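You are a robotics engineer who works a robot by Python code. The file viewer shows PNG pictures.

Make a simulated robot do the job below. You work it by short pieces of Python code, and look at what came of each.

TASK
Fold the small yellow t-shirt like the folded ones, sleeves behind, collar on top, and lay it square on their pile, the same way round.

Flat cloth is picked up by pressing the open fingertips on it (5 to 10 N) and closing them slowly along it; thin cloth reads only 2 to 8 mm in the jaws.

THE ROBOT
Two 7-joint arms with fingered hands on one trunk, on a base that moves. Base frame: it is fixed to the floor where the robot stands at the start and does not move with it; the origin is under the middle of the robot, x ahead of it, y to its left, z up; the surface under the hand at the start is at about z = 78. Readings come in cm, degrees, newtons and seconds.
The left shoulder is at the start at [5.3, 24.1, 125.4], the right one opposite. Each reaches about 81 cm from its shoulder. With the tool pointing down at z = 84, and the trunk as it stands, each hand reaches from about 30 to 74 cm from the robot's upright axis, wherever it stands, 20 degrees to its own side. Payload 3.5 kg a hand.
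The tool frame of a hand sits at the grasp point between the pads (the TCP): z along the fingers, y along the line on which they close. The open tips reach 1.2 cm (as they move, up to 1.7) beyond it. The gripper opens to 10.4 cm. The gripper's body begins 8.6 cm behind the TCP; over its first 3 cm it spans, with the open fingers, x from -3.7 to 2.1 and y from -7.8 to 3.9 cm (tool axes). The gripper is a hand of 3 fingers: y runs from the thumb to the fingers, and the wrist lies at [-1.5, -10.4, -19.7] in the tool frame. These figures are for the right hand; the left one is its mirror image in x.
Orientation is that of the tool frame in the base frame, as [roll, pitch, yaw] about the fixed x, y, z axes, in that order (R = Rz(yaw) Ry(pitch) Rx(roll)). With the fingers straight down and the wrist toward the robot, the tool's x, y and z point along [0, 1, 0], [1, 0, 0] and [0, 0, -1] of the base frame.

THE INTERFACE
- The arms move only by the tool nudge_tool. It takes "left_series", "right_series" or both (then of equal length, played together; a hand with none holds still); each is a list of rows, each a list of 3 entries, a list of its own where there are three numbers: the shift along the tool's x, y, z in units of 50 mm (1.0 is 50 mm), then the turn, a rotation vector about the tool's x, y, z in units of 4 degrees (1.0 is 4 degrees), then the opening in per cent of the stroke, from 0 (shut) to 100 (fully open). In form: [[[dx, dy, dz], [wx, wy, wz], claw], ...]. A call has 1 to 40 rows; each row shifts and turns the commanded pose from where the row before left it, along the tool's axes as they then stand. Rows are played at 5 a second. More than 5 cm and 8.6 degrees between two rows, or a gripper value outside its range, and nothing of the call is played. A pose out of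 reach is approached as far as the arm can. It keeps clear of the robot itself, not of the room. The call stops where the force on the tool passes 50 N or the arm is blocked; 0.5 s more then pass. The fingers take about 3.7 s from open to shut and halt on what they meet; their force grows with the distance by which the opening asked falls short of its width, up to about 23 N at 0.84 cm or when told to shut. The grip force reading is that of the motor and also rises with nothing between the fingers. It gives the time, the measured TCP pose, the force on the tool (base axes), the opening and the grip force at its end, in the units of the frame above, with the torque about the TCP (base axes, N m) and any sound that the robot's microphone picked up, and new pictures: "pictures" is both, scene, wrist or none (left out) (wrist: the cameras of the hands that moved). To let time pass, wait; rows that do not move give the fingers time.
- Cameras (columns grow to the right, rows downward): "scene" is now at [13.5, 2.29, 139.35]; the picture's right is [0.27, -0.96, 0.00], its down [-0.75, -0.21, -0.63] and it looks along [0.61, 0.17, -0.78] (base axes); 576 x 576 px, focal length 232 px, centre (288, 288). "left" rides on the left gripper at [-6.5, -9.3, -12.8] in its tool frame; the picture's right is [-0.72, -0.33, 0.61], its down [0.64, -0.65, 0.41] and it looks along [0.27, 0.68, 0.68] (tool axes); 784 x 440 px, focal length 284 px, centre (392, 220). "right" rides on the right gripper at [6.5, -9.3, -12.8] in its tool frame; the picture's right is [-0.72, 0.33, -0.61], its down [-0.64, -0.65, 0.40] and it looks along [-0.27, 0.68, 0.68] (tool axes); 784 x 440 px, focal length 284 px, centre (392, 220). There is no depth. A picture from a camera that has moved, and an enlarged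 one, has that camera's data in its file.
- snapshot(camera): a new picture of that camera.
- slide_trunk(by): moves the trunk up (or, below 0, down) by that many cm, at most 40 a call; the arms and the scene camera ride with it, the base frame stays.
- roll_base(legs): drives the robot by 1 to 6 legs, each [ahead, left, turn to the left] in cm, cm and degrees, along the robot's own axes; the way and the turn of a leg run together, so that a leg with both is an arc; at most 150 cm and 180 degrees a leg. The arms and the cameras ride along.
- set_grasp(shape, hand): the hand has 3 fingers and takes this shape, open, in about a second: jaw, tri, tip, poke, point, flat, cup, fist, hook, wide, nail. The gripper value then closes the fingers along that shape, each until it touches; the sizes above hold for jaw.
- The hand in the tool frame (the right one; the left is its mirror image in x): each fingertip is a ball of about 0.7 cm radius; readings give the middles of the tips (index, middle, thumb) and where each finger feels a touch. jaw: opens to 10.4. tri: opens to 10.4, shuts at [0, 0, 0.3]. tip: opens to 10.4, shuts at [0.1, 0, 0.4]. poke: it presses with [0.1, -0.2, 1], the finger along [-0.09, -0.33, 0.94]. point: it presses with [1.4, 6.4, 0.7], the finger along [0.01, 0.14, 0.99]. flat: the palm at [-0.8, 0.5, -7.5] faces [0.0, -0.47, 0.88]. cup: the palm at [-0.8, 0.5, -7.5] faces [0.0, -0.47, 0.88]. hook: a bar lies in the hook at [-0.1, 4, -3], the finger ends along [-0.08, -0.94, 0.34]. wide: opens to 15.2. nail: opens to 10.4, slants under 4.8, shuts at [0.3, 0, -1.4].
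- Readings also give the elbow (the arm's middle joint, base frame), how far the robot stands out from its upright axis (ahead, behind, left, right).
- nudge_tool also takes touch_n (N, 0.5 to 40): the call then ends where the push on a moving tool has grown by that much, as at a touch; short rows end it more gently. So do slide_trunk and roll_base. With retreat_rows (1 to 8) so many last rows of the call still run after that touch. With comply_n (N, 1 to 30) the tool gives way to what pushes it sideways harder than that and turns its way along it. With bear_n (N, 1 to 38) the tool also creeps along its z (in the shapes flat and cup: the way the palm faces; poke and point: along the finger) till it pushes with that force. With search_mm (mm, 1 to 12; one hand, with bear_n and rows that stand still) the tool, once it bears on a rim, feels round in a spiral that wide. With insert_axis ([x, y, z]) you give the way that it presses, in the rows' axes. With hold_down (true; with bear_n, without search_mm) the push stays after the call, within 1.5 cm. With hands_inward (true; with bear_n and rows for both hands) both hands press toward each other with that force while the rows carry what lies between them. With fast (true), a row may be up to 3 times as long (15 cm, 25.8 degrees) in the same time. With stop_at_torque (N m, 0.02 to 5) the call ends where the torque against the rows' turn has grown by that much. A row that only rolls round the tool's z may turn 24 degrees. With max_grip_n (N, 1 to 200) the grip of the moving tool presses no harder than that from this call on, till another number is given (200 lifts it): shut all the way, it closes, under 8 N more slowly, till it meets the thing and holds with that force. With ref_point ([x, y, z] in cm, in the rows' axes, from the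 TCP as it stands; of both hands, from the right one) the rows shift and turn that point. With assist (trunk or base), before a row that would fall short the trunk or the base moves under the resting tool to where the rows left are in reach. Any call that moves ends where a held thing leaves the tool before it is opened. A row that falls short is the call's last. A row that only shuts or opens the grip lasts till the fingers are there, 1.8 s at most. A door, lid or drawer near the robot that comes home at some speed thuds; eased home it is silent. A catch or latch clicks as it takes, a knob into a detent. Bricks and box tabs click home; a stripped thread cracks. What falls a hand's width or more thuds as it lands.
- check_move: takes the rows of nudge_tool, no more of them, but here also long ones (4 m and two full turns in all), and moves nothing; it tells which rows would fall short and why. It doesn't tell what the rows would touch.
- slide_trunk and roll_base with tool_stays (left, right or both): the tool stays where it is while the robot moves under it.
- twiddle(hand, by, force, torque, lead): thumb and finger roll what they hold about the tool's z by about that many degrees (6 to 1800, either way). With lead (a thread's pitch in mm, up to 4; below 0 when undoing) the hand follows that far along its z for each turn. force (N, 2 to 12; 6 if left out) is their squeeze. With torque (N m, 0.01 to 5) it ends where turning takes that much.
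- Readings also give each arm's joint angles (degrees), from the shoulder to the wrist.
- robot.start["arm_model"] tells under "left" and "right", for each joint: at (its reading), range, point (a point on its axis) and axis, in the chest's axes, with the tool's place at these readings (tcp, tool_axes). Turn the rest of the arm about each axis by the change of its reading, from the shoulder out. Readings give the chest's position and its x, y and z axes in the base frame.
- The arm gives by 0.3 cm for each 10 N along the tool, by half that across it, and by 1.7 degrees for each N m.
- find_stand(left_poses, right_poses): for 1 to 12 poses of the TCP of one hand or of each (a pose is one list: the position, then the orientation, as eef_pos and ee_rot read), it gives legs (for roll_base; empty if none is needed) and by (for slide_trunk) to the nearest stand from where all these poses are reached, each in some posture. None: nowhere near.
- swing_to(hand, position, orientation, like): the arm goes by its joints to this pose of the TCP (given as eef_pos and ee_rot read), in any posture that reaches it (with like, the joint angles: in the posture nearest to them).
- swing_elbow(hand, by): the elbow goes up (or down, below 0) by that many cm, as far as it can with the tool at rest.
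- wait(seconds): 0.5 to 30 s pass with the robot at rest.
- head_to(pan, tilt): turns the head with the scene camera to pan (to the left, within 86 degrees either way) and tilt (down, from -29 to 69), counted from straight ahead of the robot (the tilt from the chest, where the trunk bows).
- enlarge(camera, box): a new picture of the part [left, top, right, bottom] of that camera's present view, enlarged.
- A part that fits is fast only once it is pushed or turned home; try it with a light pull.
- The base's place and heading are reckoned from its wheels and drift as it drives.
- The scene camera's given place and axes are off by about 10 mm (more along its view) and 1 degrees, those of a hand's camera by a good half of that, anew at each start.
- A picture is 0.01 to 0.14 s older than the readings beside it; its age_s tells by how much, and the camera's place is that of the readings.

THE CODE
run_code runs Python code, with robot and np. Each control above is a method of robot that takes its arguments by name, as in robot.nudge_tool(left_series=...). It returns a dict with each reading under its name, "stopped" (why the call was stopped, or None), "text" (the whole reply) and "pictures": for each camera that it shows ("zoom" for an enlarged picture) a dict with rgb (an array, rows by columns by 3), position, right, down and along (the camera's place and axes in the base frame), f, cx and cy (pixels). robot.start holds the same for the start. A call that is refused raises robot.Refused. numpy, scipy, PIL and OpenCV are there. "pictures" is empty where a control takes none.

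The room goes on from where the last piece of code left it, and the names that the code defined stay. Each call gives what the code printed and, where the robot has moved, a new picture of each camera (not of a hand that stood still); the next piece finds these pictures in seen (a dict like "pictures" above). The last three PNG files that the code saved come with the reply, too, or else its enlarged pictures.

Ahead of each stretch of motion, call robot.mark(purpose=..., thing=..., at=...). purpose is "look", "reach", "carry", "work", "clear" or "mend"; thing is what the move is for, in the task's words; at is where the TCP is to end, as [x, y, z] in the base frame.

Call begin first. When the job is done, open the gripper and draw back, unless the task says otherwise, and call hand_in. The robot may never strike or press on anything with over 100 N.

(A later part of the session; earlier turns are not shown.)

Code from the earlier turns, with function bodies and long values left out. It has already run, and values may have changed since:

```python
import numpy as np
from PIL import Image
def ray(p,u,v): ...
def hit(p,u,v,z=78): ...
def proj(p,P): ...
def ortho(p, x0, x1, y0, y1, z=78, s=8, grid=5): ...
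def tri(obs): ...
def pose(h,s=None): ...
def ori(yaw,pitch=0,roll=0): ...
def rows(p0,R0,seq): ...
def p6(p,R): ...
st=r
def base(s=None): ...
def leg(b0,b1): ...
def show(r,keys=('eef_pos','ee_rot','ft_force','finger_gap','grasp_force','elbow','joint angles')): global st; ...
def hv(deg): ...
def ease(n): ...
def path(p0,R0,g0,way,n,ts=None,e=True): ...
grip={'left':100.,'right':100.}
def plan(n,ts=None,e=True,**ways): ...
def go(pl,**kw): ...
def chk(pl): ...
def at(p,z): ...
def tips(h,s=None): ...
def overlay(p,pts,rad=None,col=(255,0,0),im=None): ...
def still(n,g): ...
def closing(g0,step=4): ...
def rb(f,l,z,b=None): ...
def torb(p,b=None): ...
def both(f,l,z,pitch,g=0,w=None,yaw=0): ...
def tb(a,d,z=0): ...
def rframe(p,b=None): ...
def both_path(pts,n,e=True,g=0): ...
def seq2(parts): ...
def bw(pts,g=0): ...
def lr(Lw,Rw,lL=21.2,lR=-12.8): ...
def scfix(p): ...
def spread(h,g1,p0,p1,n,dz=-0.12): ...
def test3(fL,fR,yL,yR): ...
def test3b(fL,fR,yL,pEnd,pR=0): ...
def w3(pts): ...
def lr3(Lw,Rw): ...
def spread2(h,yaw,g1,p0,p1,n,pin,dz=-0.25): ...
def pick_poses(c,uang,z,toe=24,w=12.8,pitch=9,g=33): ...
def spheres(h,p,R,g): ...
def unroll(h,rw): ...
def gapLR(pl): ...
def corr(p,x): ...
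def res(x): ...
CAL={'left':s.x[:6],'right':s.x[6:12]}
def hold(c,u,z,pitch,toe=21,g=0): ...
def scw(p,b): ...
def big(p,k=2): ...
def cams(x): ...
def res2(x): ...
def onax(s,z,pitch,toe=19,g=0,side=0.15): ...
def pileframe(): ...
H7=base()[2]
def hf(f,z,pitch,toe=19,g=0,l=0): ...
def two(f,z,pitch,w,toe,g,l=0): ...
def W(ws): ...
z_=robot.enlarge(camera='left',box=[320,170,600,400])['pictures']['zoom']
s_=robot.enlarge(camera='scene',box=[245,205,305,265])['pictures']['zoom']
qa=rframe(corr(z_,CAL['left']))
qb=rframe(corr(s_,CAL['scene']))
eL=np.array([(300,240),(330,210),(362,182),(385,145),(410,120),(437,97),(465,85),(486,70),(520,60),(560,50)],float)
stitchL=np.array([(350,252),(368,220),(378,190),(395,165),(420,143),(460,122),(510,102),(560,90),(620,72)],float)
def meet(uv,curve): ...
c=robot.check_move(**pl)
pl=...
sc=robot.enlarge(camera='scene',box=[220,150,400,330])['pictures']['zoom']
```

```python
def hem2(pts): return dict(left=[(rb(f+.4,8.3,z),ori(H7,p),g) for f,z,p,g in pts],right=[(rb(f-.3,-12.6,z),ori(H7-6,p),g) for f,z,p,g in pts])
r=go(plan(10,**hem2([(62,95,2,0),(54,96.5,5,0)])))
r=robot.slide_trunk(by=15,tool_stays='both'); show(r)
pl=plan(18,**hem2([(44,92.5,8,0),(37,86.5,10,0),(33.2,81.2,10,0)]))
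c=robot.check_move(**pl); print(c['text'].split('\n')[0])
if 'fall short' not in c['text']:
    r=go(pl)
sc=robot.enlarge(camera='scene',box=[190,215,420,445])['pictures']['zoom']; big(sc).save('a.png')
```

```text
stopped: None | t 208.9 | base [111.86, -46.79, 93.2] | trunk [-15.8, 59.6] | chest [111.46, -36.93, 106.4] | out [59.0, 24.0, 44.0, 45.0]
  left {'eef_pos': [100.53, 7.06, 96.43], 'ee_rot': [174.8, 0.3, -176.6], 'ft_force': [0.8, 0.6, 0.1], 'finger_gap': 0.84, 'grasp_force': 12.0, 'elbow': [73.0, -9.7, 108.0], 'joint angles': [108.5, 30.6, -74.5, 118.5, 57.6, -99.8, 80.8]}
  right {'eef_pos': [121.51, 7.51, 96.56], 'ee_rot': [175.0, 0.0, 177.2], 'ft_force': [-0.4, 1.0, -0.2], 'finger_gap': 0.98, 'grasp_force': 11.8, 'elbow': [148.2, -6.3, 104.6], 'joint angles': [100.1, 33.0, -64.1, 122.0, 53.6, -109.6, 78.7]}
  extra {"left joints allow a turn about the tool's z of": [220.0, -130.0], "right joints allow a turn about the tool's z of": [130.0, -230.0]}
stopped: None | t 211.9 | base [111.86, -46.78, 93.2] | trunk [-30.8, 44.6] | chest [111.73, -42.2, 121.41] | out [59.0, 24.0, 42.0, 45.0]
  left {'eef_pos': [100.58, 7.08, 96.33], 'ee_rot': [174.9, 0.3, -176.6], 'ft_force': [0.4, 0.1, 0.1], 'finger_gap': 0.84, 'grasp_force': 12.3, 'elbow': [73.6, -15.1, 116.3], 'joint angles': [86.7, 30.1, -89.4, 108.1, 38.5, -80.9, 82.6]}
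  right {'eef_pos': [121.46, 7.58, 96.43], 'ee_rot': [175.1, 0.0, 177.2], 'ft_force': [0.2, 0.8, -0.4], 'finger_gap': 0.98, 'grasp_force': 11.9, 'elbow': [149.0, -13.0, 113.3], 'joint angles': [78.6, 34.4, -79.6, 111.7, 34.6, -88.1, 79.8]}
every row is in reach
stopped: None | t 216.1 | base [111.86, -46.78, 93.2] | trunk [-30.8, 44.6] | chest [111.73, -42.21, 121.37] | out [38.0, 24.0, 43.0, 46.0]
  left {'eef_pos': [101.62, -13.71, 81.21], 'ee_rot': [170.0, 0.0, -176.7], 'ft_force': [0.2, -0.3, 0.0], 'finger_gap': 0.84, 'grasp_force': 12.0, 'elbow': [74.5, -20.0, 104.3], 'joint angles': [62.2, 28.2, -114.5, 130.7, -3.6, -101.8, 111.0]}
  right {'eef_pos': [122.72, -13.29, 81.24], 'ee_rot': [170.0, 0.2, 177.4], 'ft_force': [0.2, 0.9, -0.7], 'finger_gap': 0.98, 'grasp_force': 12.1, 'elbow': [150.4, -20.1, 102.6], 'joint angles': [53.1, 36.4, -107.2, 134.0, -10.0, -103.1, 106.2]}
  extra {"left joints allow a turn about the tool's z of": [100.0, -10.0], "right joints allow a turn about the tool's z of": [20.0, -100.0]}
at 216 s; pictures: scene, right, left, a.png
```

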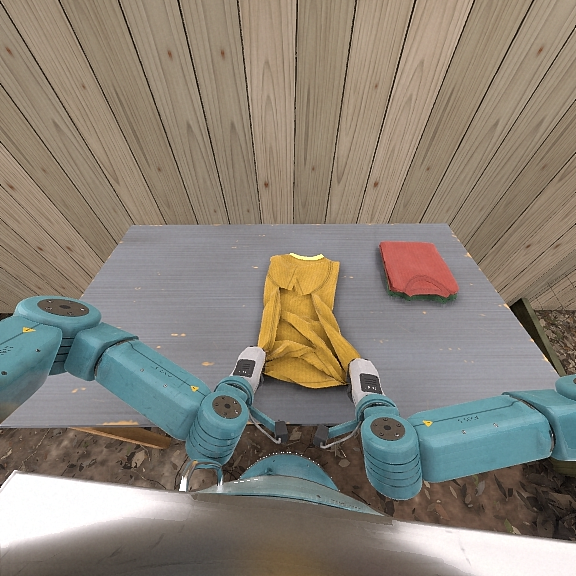

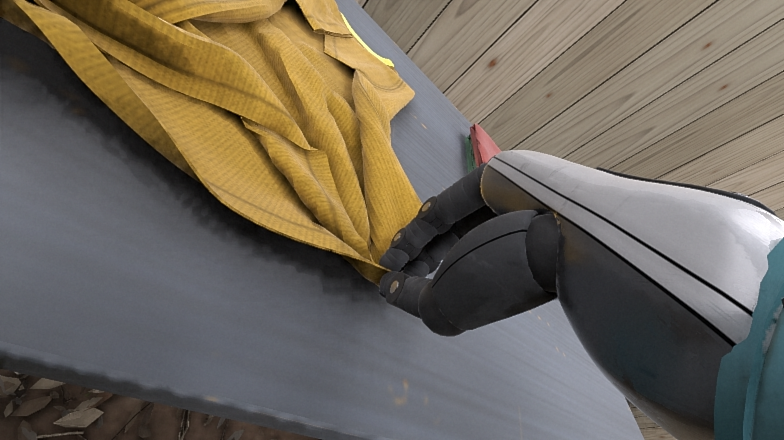

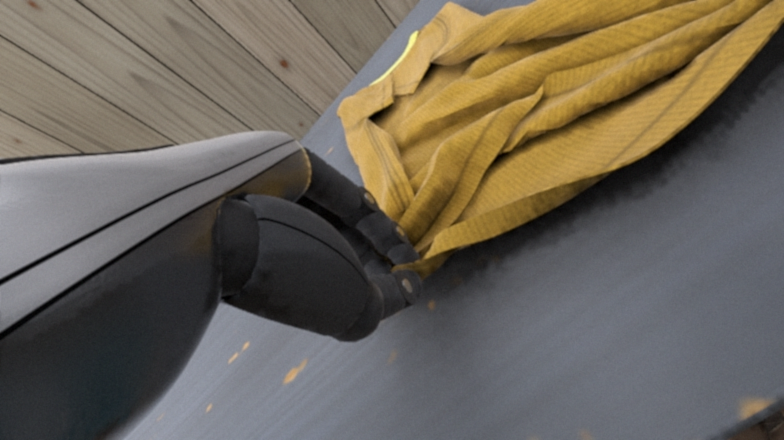

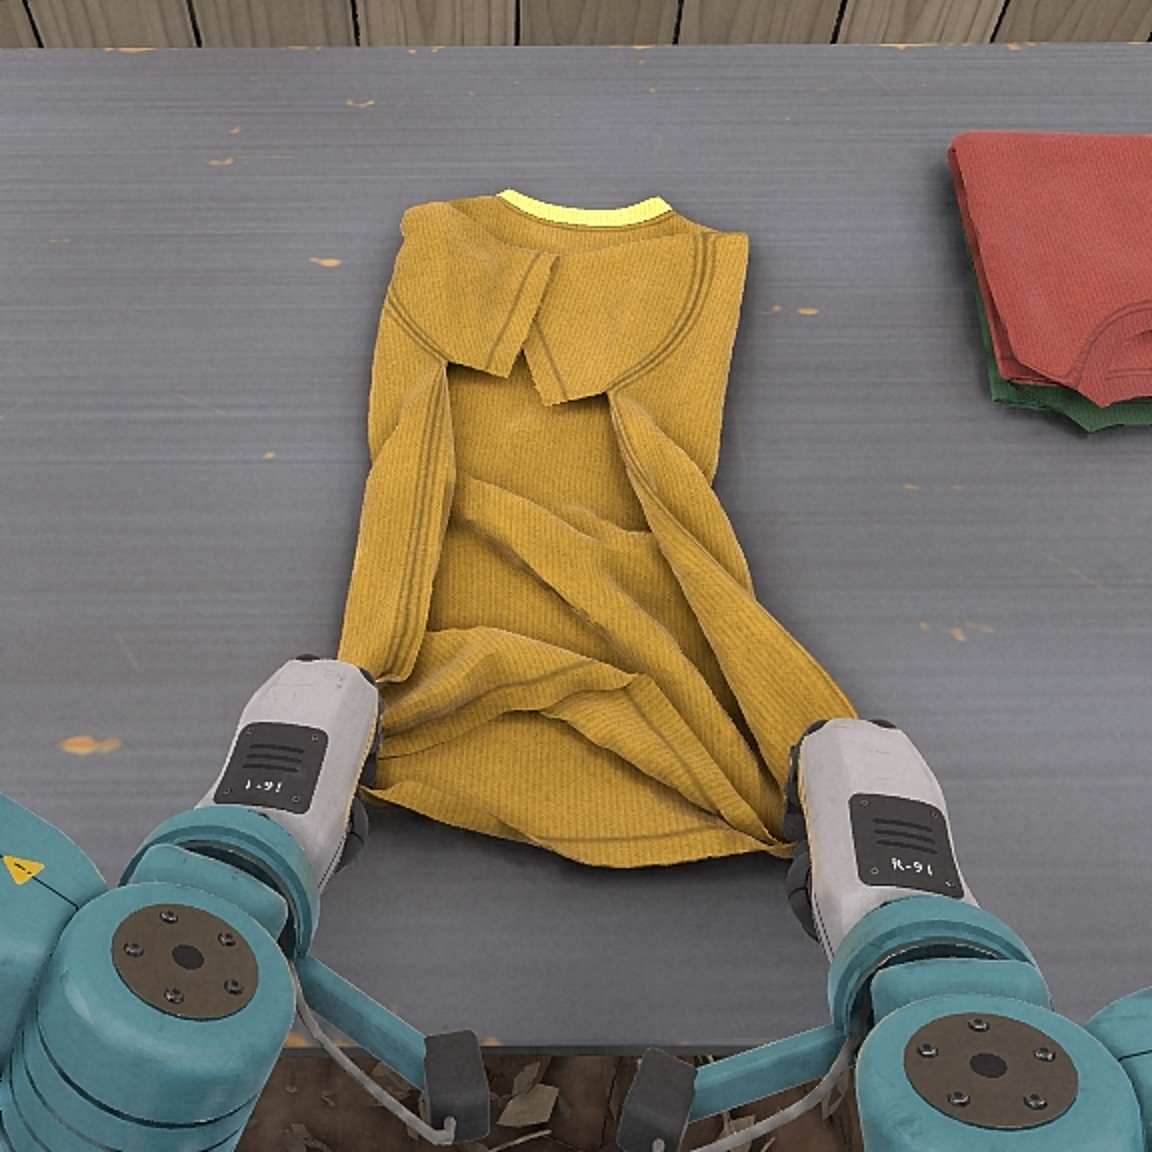

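```python
S=robot.snapshot(camera='scene')['pictures']['scene']
L=robot.snapshot(camera='left')['pictures']['left']
R_=robot.snapshot(camera='right')['pictures']['right']
big(S).save('s.png'); big(L).save('l.png'); big(R_).save('r.png')
print(base(), [np.round(torb(pose(h)[0]),1) for h in ('left','right')], grip)
```

```text
[111.86 -46.78  93.2 ] [array([33.6,  8.4, 81.2]), array([ 32.8, -12.7,  81.2])] {'left': 0.0, 'right': 0.0}
at 216 s; pictures: s.png, l.png, r.png
```

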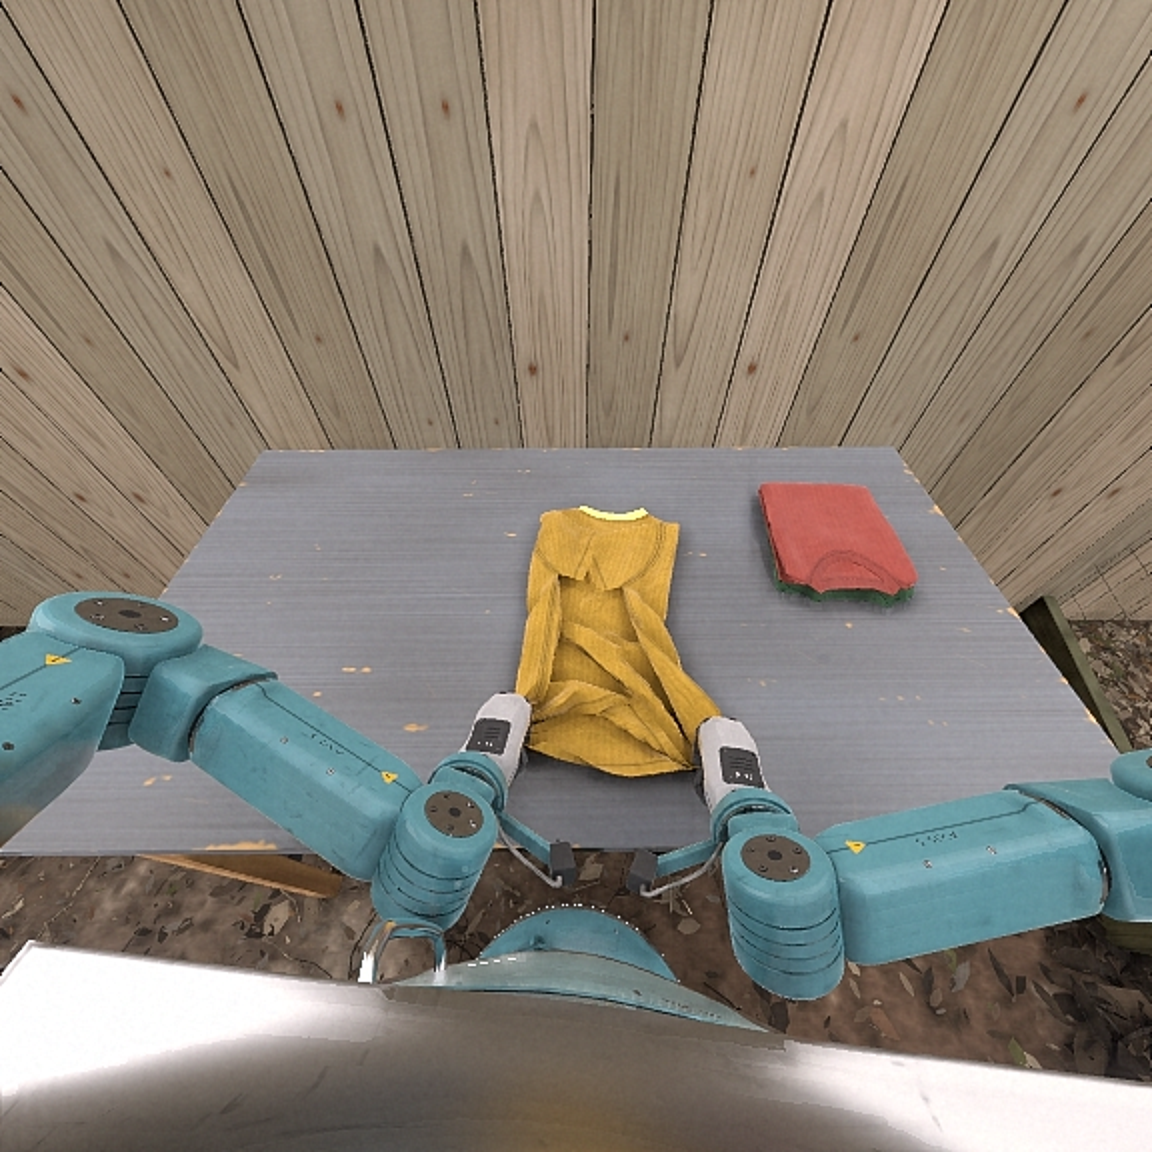

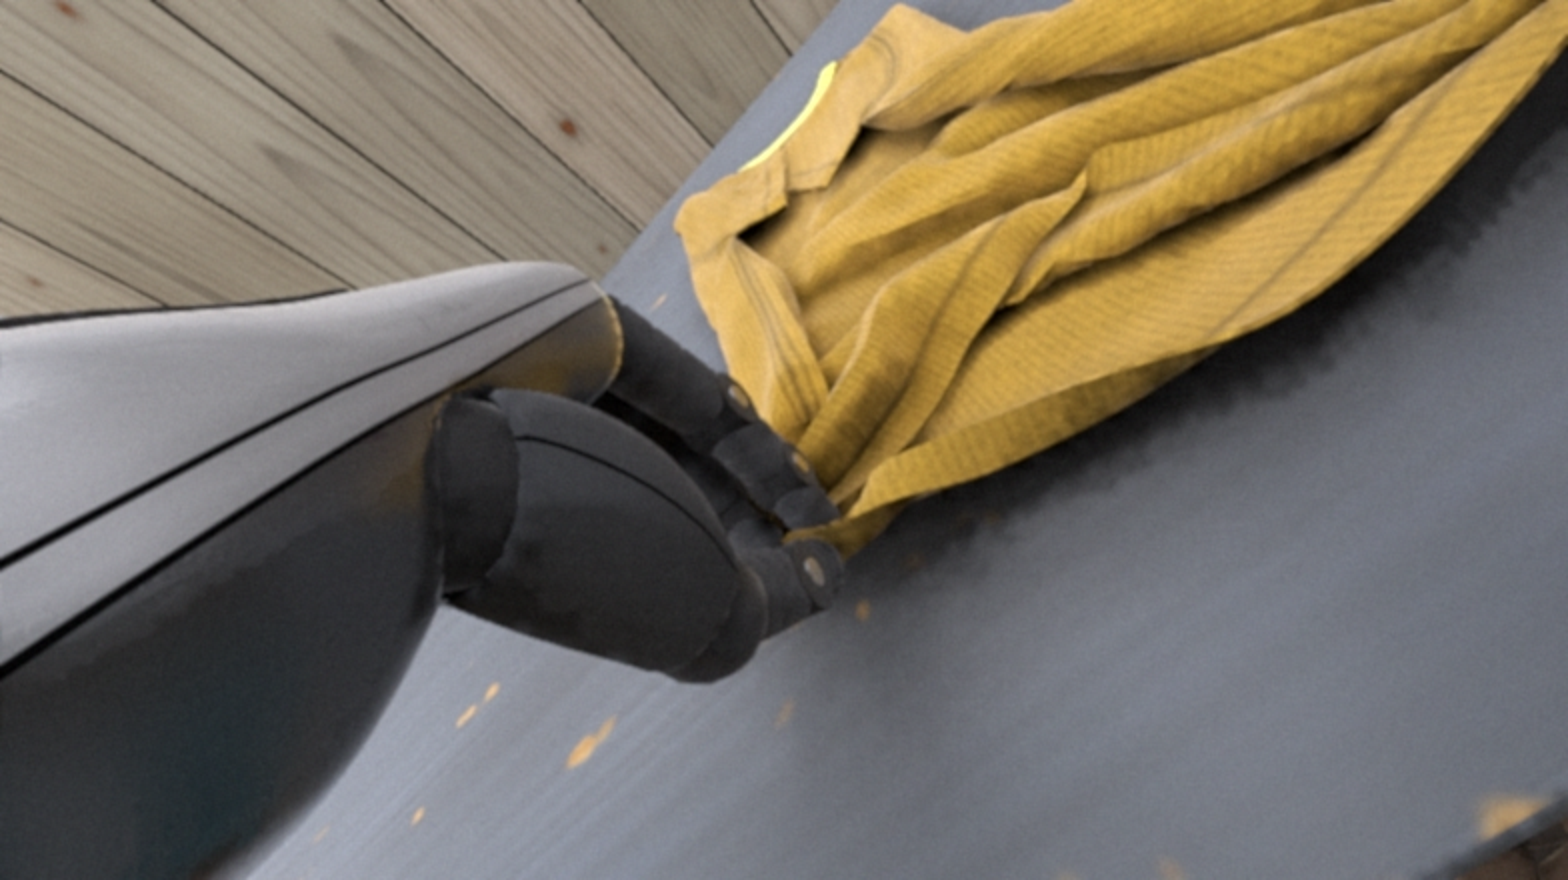

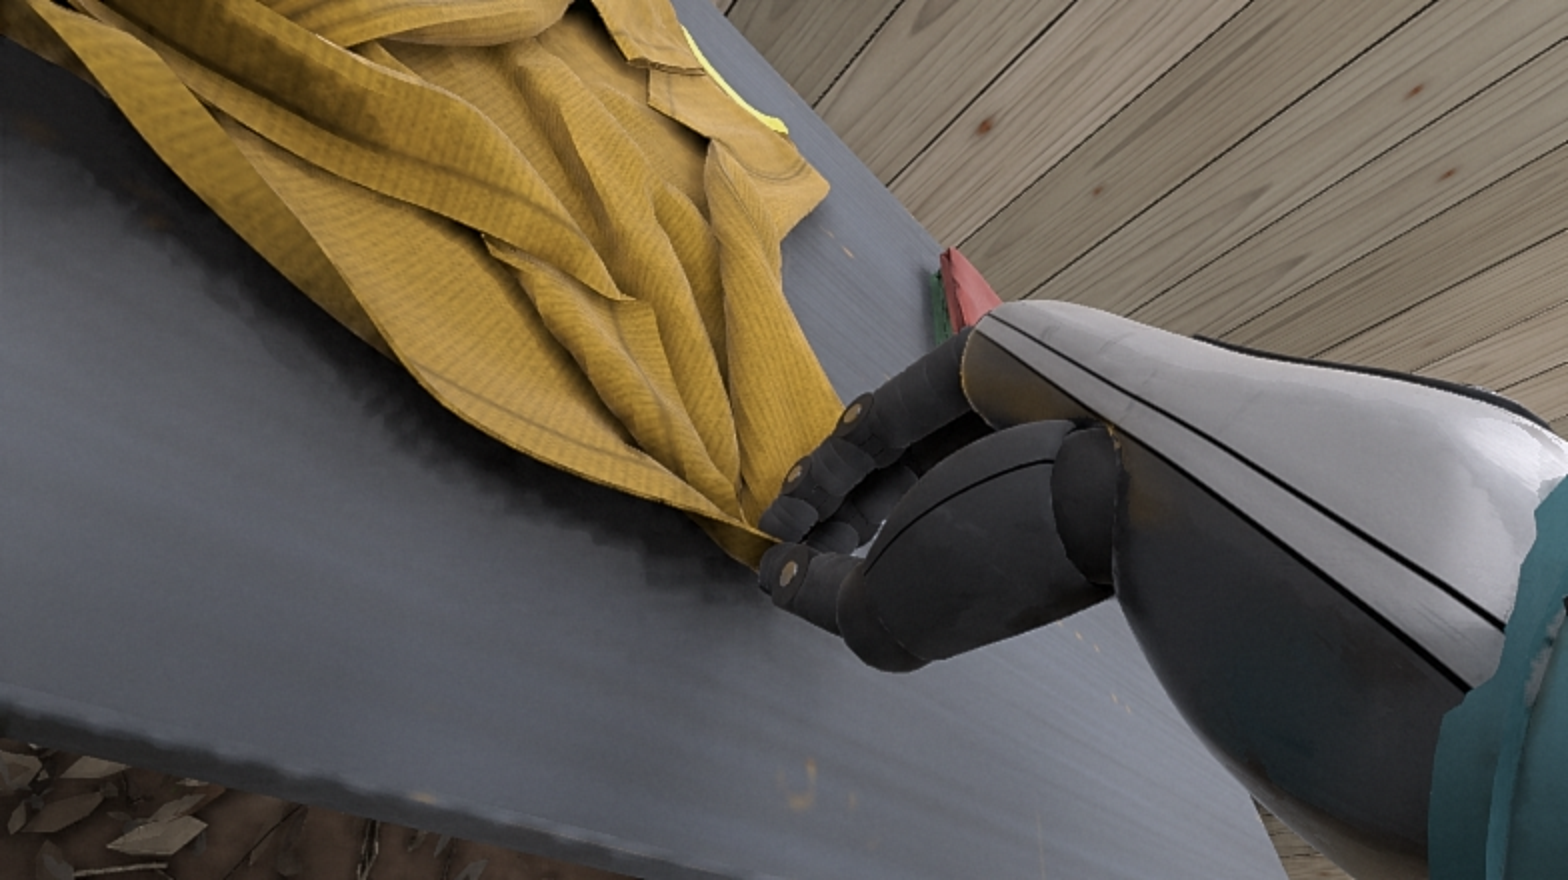

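```python
Z=robot.enlarge(camera='scene',box=[235,240,385,400])['pictures']['zoom']
print(Z['rgb'].shape)
Image.fromarray(Z['rgb']).save('z.png')
Zc=rframe(corr(Z,CAL['scene']))
ortho(Zc,25,85,-22,20,z=79,s=16).save('o.png')
```

```text
(576, 576, 3)
at 216 s; pictures: z.png, o.png
```

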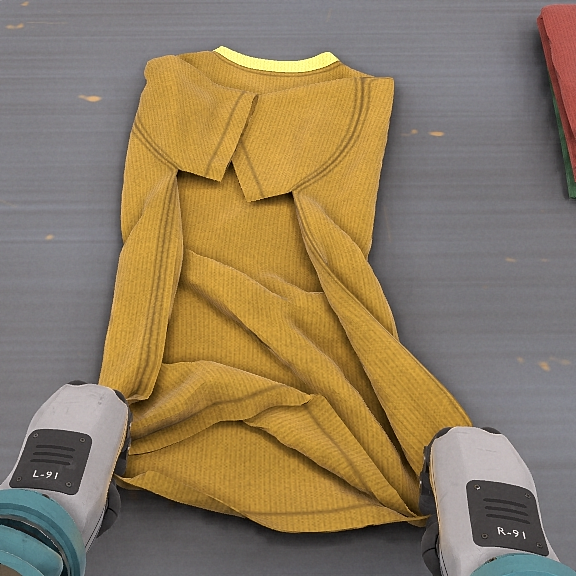

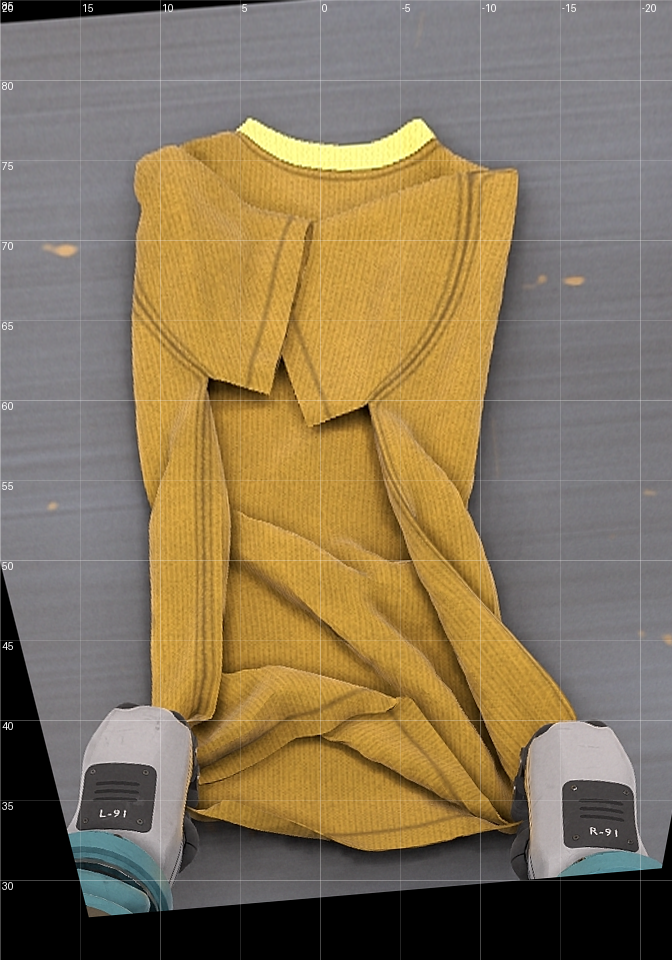

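```python
H=H7
def LR(fl,ll,zl,fr,lr,zr,yaw,pitch,g): return (rb(fl,ll,zl),ori(H-yaw,pitch),g),(rb(fr,lr,zr),ori(H+yaw,pitch),g)
for yaw in (60,75,90):
    pl=seq2([(3,hem2([(33,79.9,10,0)])),(4,hem2([(31.8,80.1,10,40)])),(3,hem2([(32,84,10,40)])),
      (14,W([LR(36,9,87,36,-16,87,yaw,10,40)])),(3,W([LR(36,9,80,36,-16,80,yaw,10,40)])),(4,W([LR(35,16,81,35,-17,81,yaw,10,0)])),(7,W([LR(35,3,81,35,-5,81,yaw,25,0)]))])
    r=robot.check_move(**pl); print(yaw,r['text']); print(gapLR(pl))
print(st['left_joint angles'],st['right_joint angles'])
print([ (j['range']) for j in robot.start['arm_model']['left']['joints']] if 'joints' in robot.start['arm_model']['left'] else robot.start['arm_model']['left'])
```

```text
60 left hand would fall short: row 8, 9, 10 (row 8: the arm would meet the robot's body; short by 0.8 cm and 0.0 degrees; another posture of the arm reaches the last pose; with assist the robot looks for a place from which the rows are in reach)
right hand would fall short: row 9, 10 (row 9: the arm would meet the robot's body; short by 0.8 cm and 0.0 degrees; another posture of the arm reaches the last pose; with assist the robot looks for a place from which the rows are in reach)
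left fingertips at the last pose, as now bent (base frame): [[108.1, -12.0, 81.1], [107.0, -10.7, 81.1], [106.7, -12.3, 80.8]]
right fingertips at the last pose, as now bent (base frame): [[113.9, -11.7, 81.2], [114.7, -10.1, 81.2], [115.2, -11.7, 80.9]]
[ 1.4  1.3  1.3  1.3  1.3  1.3  1.3  1.3  1.3  1.3  2.3  3.9  6.   8.5
 11.3 14.4 16.8 16.6 16.4 16.3 16.2 16.2 16.2 16.2 16.2 16.2 16.2 18.1
 21.2 24.4 26.3 24.3 21.  16.9 12.6  8.6  5.3  3.4]
75 left hand would fall short: row 8, 9, 10 (row 8: the arm would meet the robot's body; short by 0.8 cm and 0.0 degrees; another posture of the arm reaches the last pose; with assist the robot looks for a place from which the rows are in reach)
right hand would fall short: row 9, 10 (row 9: the arm would meet the robot's body; short by 0.8 cm and 0.0 degrees; another posture of the arm reaches the last pose; with assist the robot looks for a place from which the rows are in reach)
left fingertips at the last pose, as now bent (base frame): [[108.0, -12.3, 81.1], [107.3, -10.7, 81.1], [106.6, -12.2, 80.8]]
right fingertips at the last pose, as now bent (base frame): [[114.0, -11.9, 81.2], [114.4, -10.2, 81.2], [115.3, -11.6, 80.9]]
[ 1.4  1.3  1.3  1.3  1.3  1.3  1.3  1.3  1.3  1.3  2.5  4.4  7.  10.
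 13.5 16.4 16.1 15.8 15.6 15.4 15.3 15.3 15.4 15.4 15.4 15.4 15.4 17.3
 20.6 23.8 25.7 23.8 20.5 16.5 12.2  8.2  5.   3.1]
90 left hand would fall short: row 8, 9, 10, 11, 12 (row 8: the arm would meet the robot's body; short by 0.8 cm and 0.0 degrees; another posture of the arm reaches the last pose; with assist the robot looks for a place from which the rows are in reach)
right hand would fall short: row 9, 10, 11 (row 9: the arm would meet the robot's body; short by 0.8 cm and 0.0 degrees; another posture of the arm reaches the last pose; with assist the robot looks for a place from which the rows are in reach)
left fingertips at the last pose, as now bent (base frame): [[108.0, -12.5, 81.1], [107.6, -10.9, 81.1], [106.6, -12.1, 80.8]]
right fingertips at the last pose, as now bent (base frame): [[114.2, -12.2, 81.2], [114.1, -10.5, 81.2], [115.3, -11.5, 80.9]]
[ 1.4  1.3  1.3  1.3  1.3  1.3  1.3  1.3  1.3  1.3  2.7  5.   8.  11.6
 15.8 15.8 15.4 15.  14.8 14.7 14.7 14.8 14.9 15.  15.  15.  15.  17.
 20.2 23.5 25.4 23.5 20.2 16.2 12.   8.   4.8  2.9]
[62.2, 28.2, -114.5, 130.7, -3.6, -101.8, 111.0] [53.1, 36.4, -107.2, 134.0, -10.0, -103.1, 106.2]
{'at': [28.16, 27.65, -13.3, 138.98, 25.0, -115.11, 32.18], 'range': [[-66.0, 170.0], [-23.0, 147.0], [-147.0, 147.0], [2.0, 144.0], [-164.0, 164.0], [-115.0, 115.0], [-172.0, 172.0]], 'point': [[2.0, 17.35, 0.0], [2.0, 24.05, 0.0], [5.78, 28.25, -7.07], [17.22, 37.46, -22.5], [22.48, 33.59, -15.8], [27.79, 24.42, -0.11], [31.49, 24.42, -4.18]], 'axis': [[0.0, -1.0, 0.0], [0.8816, 0.0, 0.4719], [-0.418, -0.4641, 0.7809], [0.0103, -0.862, -0.5068], [-0.2807, 0.484, -0.8288], [-0.3963, -0.845, -0.3592], [-0.6724, 0.0007, 0.7402]], 'slides': [False, False, False, False, False, False, False], 'tcp': [39.99, 22.91, -18.8], 'tool_axes':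 [[0.0024, 1.0, 0.0012], [0.9958, -0.0025, 0.0915], [0.0915, 0.001, -0.9958]]}
at 216 s; pictures: scene
```

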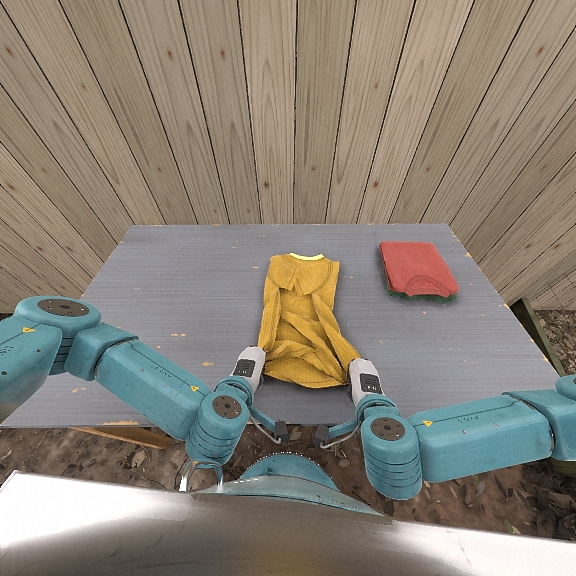

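```python
pl=seq2([(3,hem2([(33,79.9,7,0)])),(4,hem2([(32.3,80.1,4,38)])),
   (14,{'left':[(rb(33.2,8.8,83.5),ori(H-5,2),38),(rb(36,12,87),ori(H-80,12),38)],'right':[(rb(32.8,-13,83.5),ori(H,2),38),(rb(36,-18,87),ori(H+80,12),38)]},[0,.3,1])])
r=robot.check_move(**pl); print(r['text'])
if 'short' not in r['text']:
    robot.mark(purpose='mend',thing='hem of the yellow t-shirt',at=list(rb(36,12,87)))
    r=go(pl,pictures='both')
    P1=r['pictures']
    Z=robot.enlarge(camera='scene',box=[230,240,390,400])['pictures']['zoom']
    ortho(rframe(corr(Z,CAL['scene'])),25,85,-22,20,z=79,s=16).save('o.png')
    big(P1['left']).save('l.png'); big(P1['right']).save('r.png')
```

```text
every row is in reach
left fingertips at the last pose, as now bent (base frame): [[99.0, -11.9, 86.9], [98.4, -10.2, 87.0], [97.6, -11.7, 86.9]]
right fingertips at the last pose, as now bent (base frame): [[127.0, -10.3, 87.0], [127.2, -8.6, 87.0], [128.3, -9.8, 87.0]]
Traceback (most recent call last):
  File "code79", line 6, in <module>
    r=go(pl,pictures='both')
  File "code11", line 18, in go
    r=robot.nudge_tool(**pl,**kw)
Refused: row 13 steps farther than a row can; nothing moved
at 216 s; pictures: scene
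```

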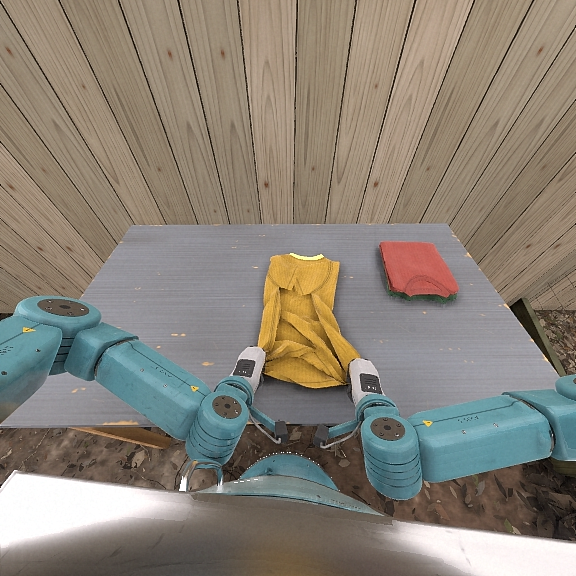

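```python
def mx(pl): return {k:(round(max(np.linalg.norm(r[0]) for r in v)*5,1),round(max(np.linalg.norm(r[1]) for r in v)*4,1),len(v)) for k,v in pl.items()}
pl=seq2([(3,hem2([(33,79.9,7,0)])),(4,hem2([(32.3,80.1,4,38)])),
   (20,{'left':[(rb(33.2,8.8,83.5),ori(H-5,2),38),(rb(36,12,87),ori(H-80,12),38)],'right':[(rb(32.8,-13,83.5),ori(H,2),38),(rb(36,-18,87),ori(H+80,12),38)]},[0,.22,1])])
r=robot.check_move(**pl); print(r['text'],mx(pl))
if 'short' not in r['text']:
    robot.mark(purpose='mend',thing='hem of the yellow t-shirt',at=list(rb(36,12,87)))
    r=go(pl,pictures='both')
    P1=r['pictures']
    Z=robot.enlarge(camera='scene',box=[230,240,390,400])['pictures']['zoom']
    ortho(rframe(corr(Z,CAL['scene'])),25,85,-22,20,z=79,s=16).save('o.png')
    big(P1['left']).save('l.png'); big(P1['right']).save('r.png')
```

```text
every row is in reach
left fingertips at the last pose, as now bent (base frame): [[99.0, -11.9, 86.9], [98.4, -10.3, 87.0], [97.6, -11.7, 86.9]]
right fingertips at the last pose, as now bent (base frame): [[127.0, -10.3, 87.0], [127.2, -8.6, 87.0], [128.3, -9.9, 87.0]] {'left_series': (np.float64(0.8), np.float64(6.4), 27), 'right_series': (np.float64(0.8), np.float64(6.8), 27)}
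stopped: None | t 223.5 | base [111.86, -46.78, 93.2] | trunk [-30.8, 44.6] | chest [111.73, -42.22, 121.4] | out [41.0, 24.0, 53.0, 58.0]
  left {'eef_pos': [97.85, -11.52, 87.02], 'ee_rot': [168.1, -0.1, 102.9], 'ft_force': [0.4, 0.2, -0.1], 'finger_gap': 3.92, 'grasp_force': 0.1, 'elbow': [65.2, -21.3, 123.7], 'joint angles': [110.1, 48.0, -145.2, 122.1, 16.1, 2.5, 52.6]}
  right {'eef_pos': [127.84, -9.75, 87.09], 'ee_rot': [167.8, 0.3, -97.0], 'ft_force': [-0.1, 1.5, -0.6], 'finger_gap': 3.81, 'grasp_force': 0.0, 'elbow': [161.3, -30.3, 107.6], 'joint angles': [27.6, 63.5, -43.5, 119.7, 93.7, -47.9, -49.7]}
  extra {"left joints allow a turn about the tool's z of": [270.0, -150.0], "right joints allow a turn about the tool's z of": [120.0, -180.0]}
at 224 s; pictures: scene, right, left, o.png, l.png, r.png
```

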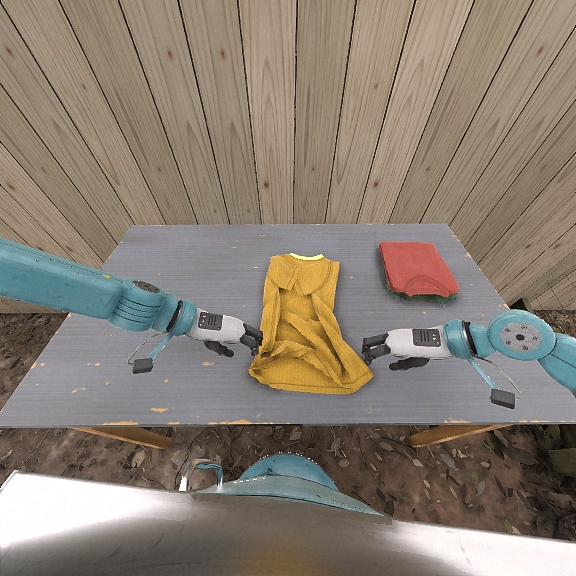

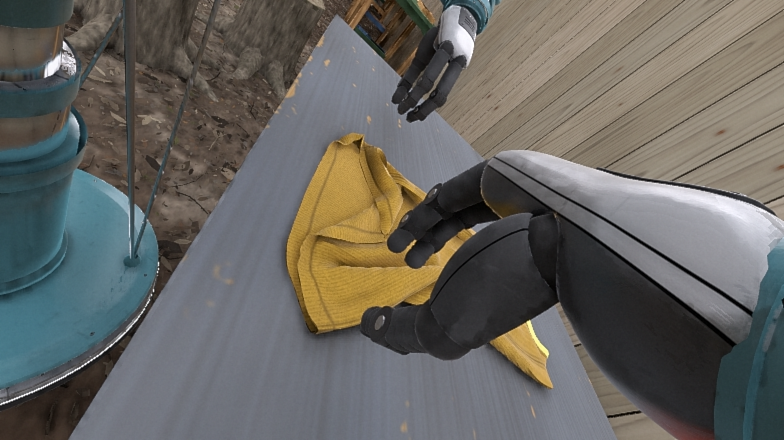

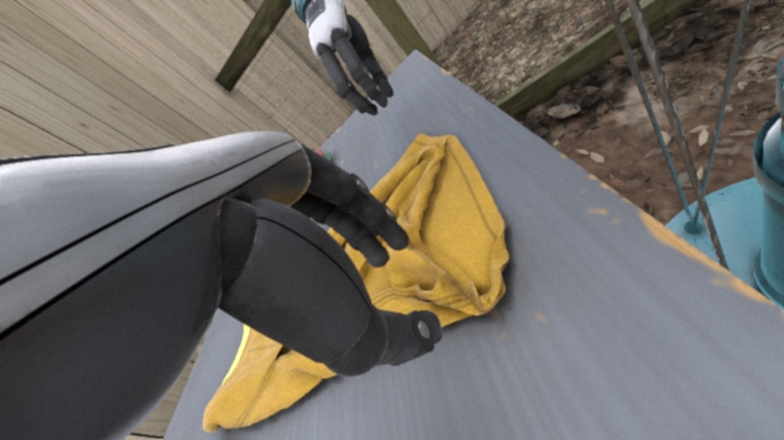

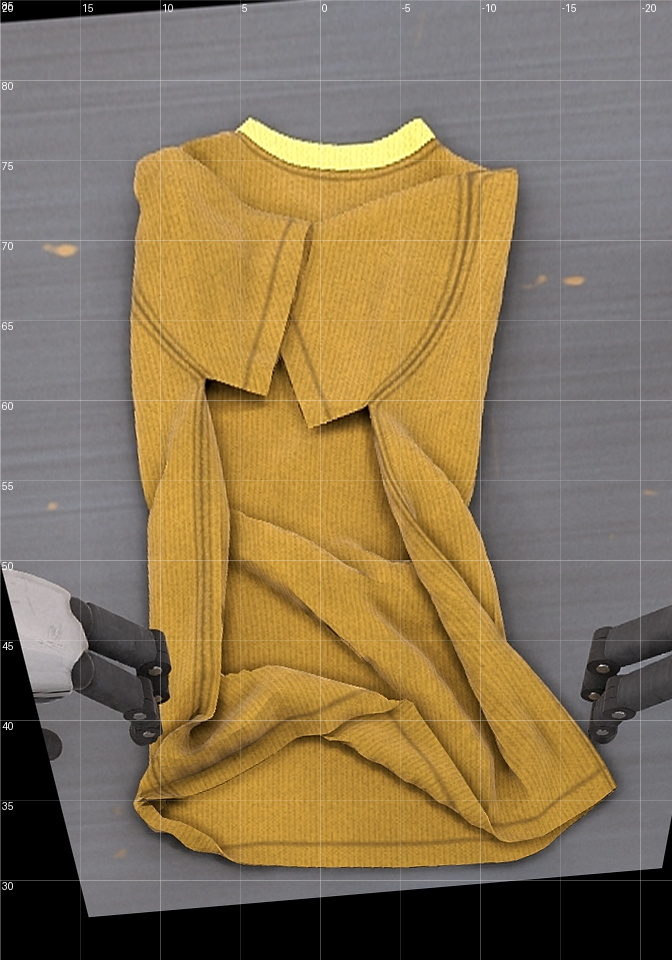

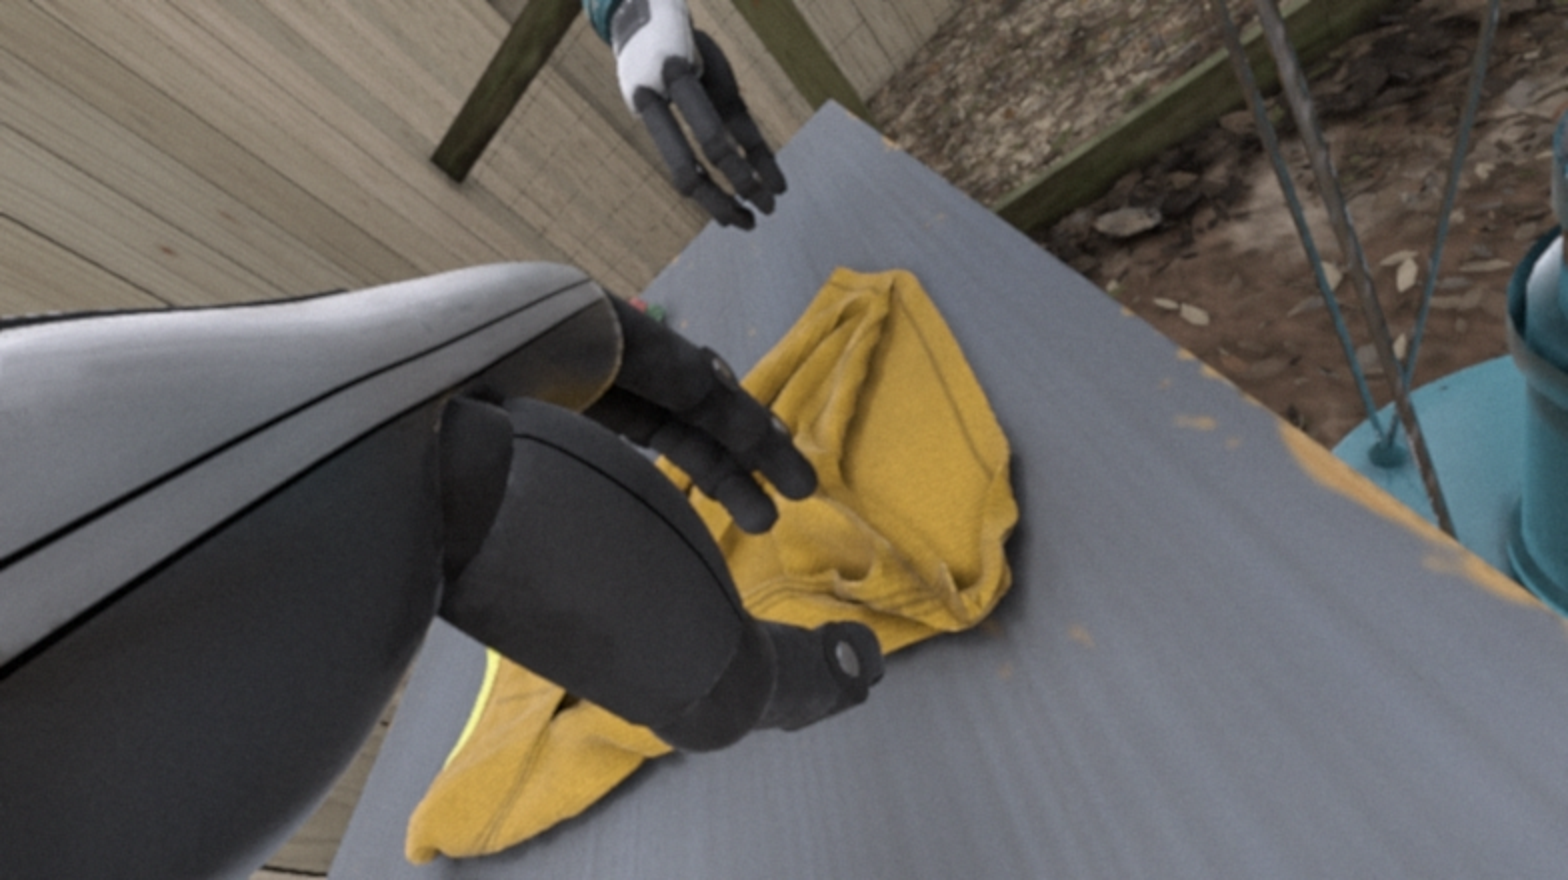

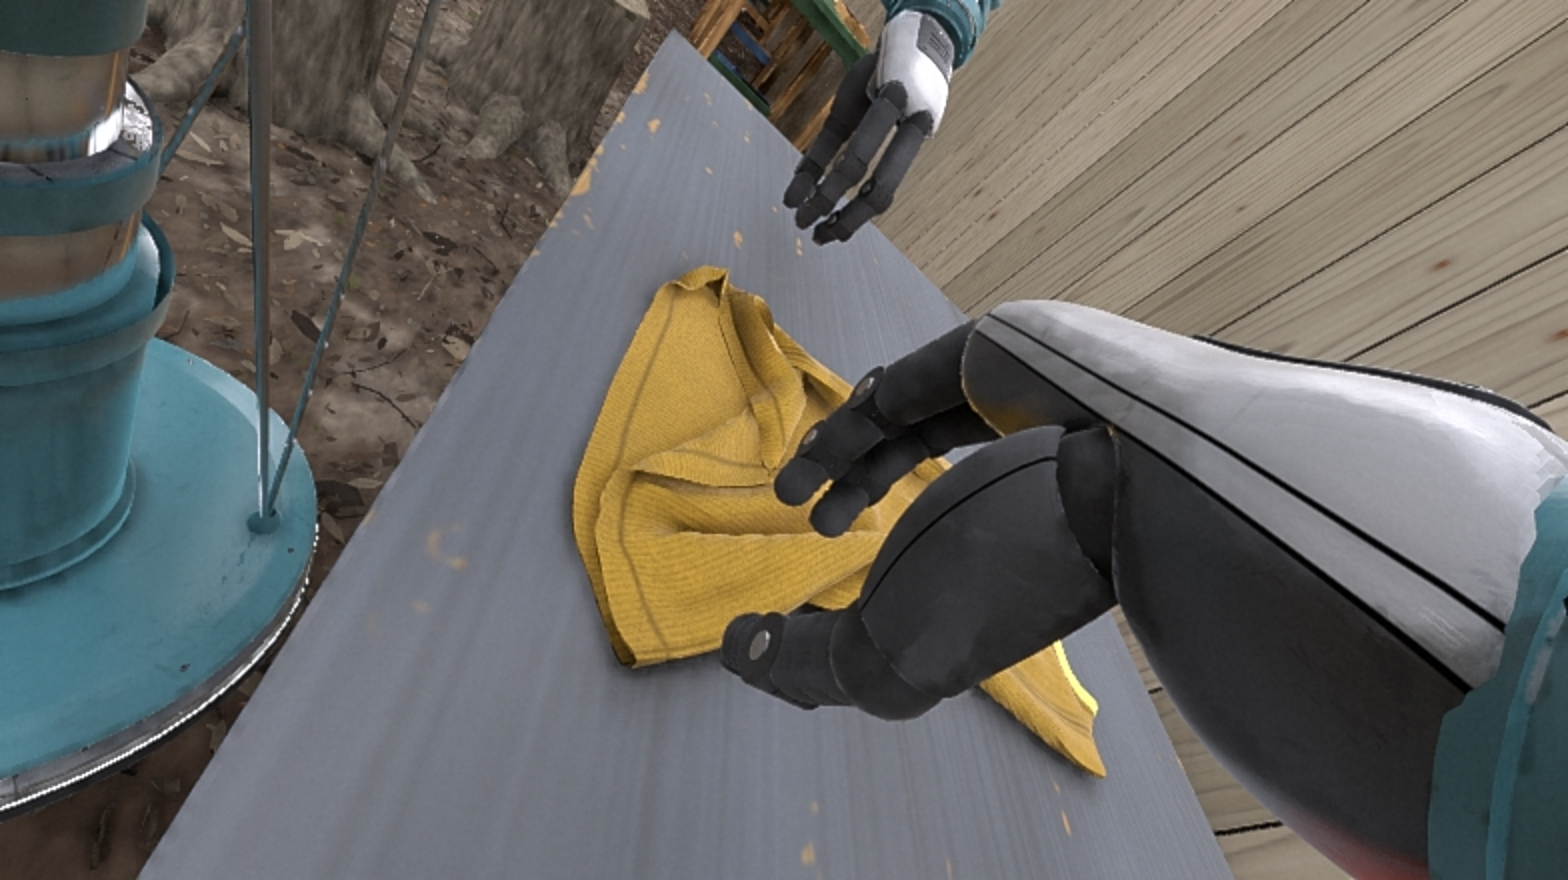

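```python
ZL=robot.enlarge(camera='left',box=[370,220,530,340])['pictures']['zoom']
ZS=robot.enlarge(camera='scene',box=[235,325,315,405])['pictures']['zoom']
ZR=robot.enlarge(camera='right',box=[300,115,420,235])['pictures']['zoom']
print(ZL['rgb'].shape,ZS['rgb'].shape,ZR['rgb'].shape)
big(ZL).save('l.png'); big(ZS).save('s.png'); big(ZR).save('r.png')
```

```text
(440, 784, 3) (576, 576, 3) (440, 784, 3)
at 224 s; pictures: l.png, s.png, r.png
```

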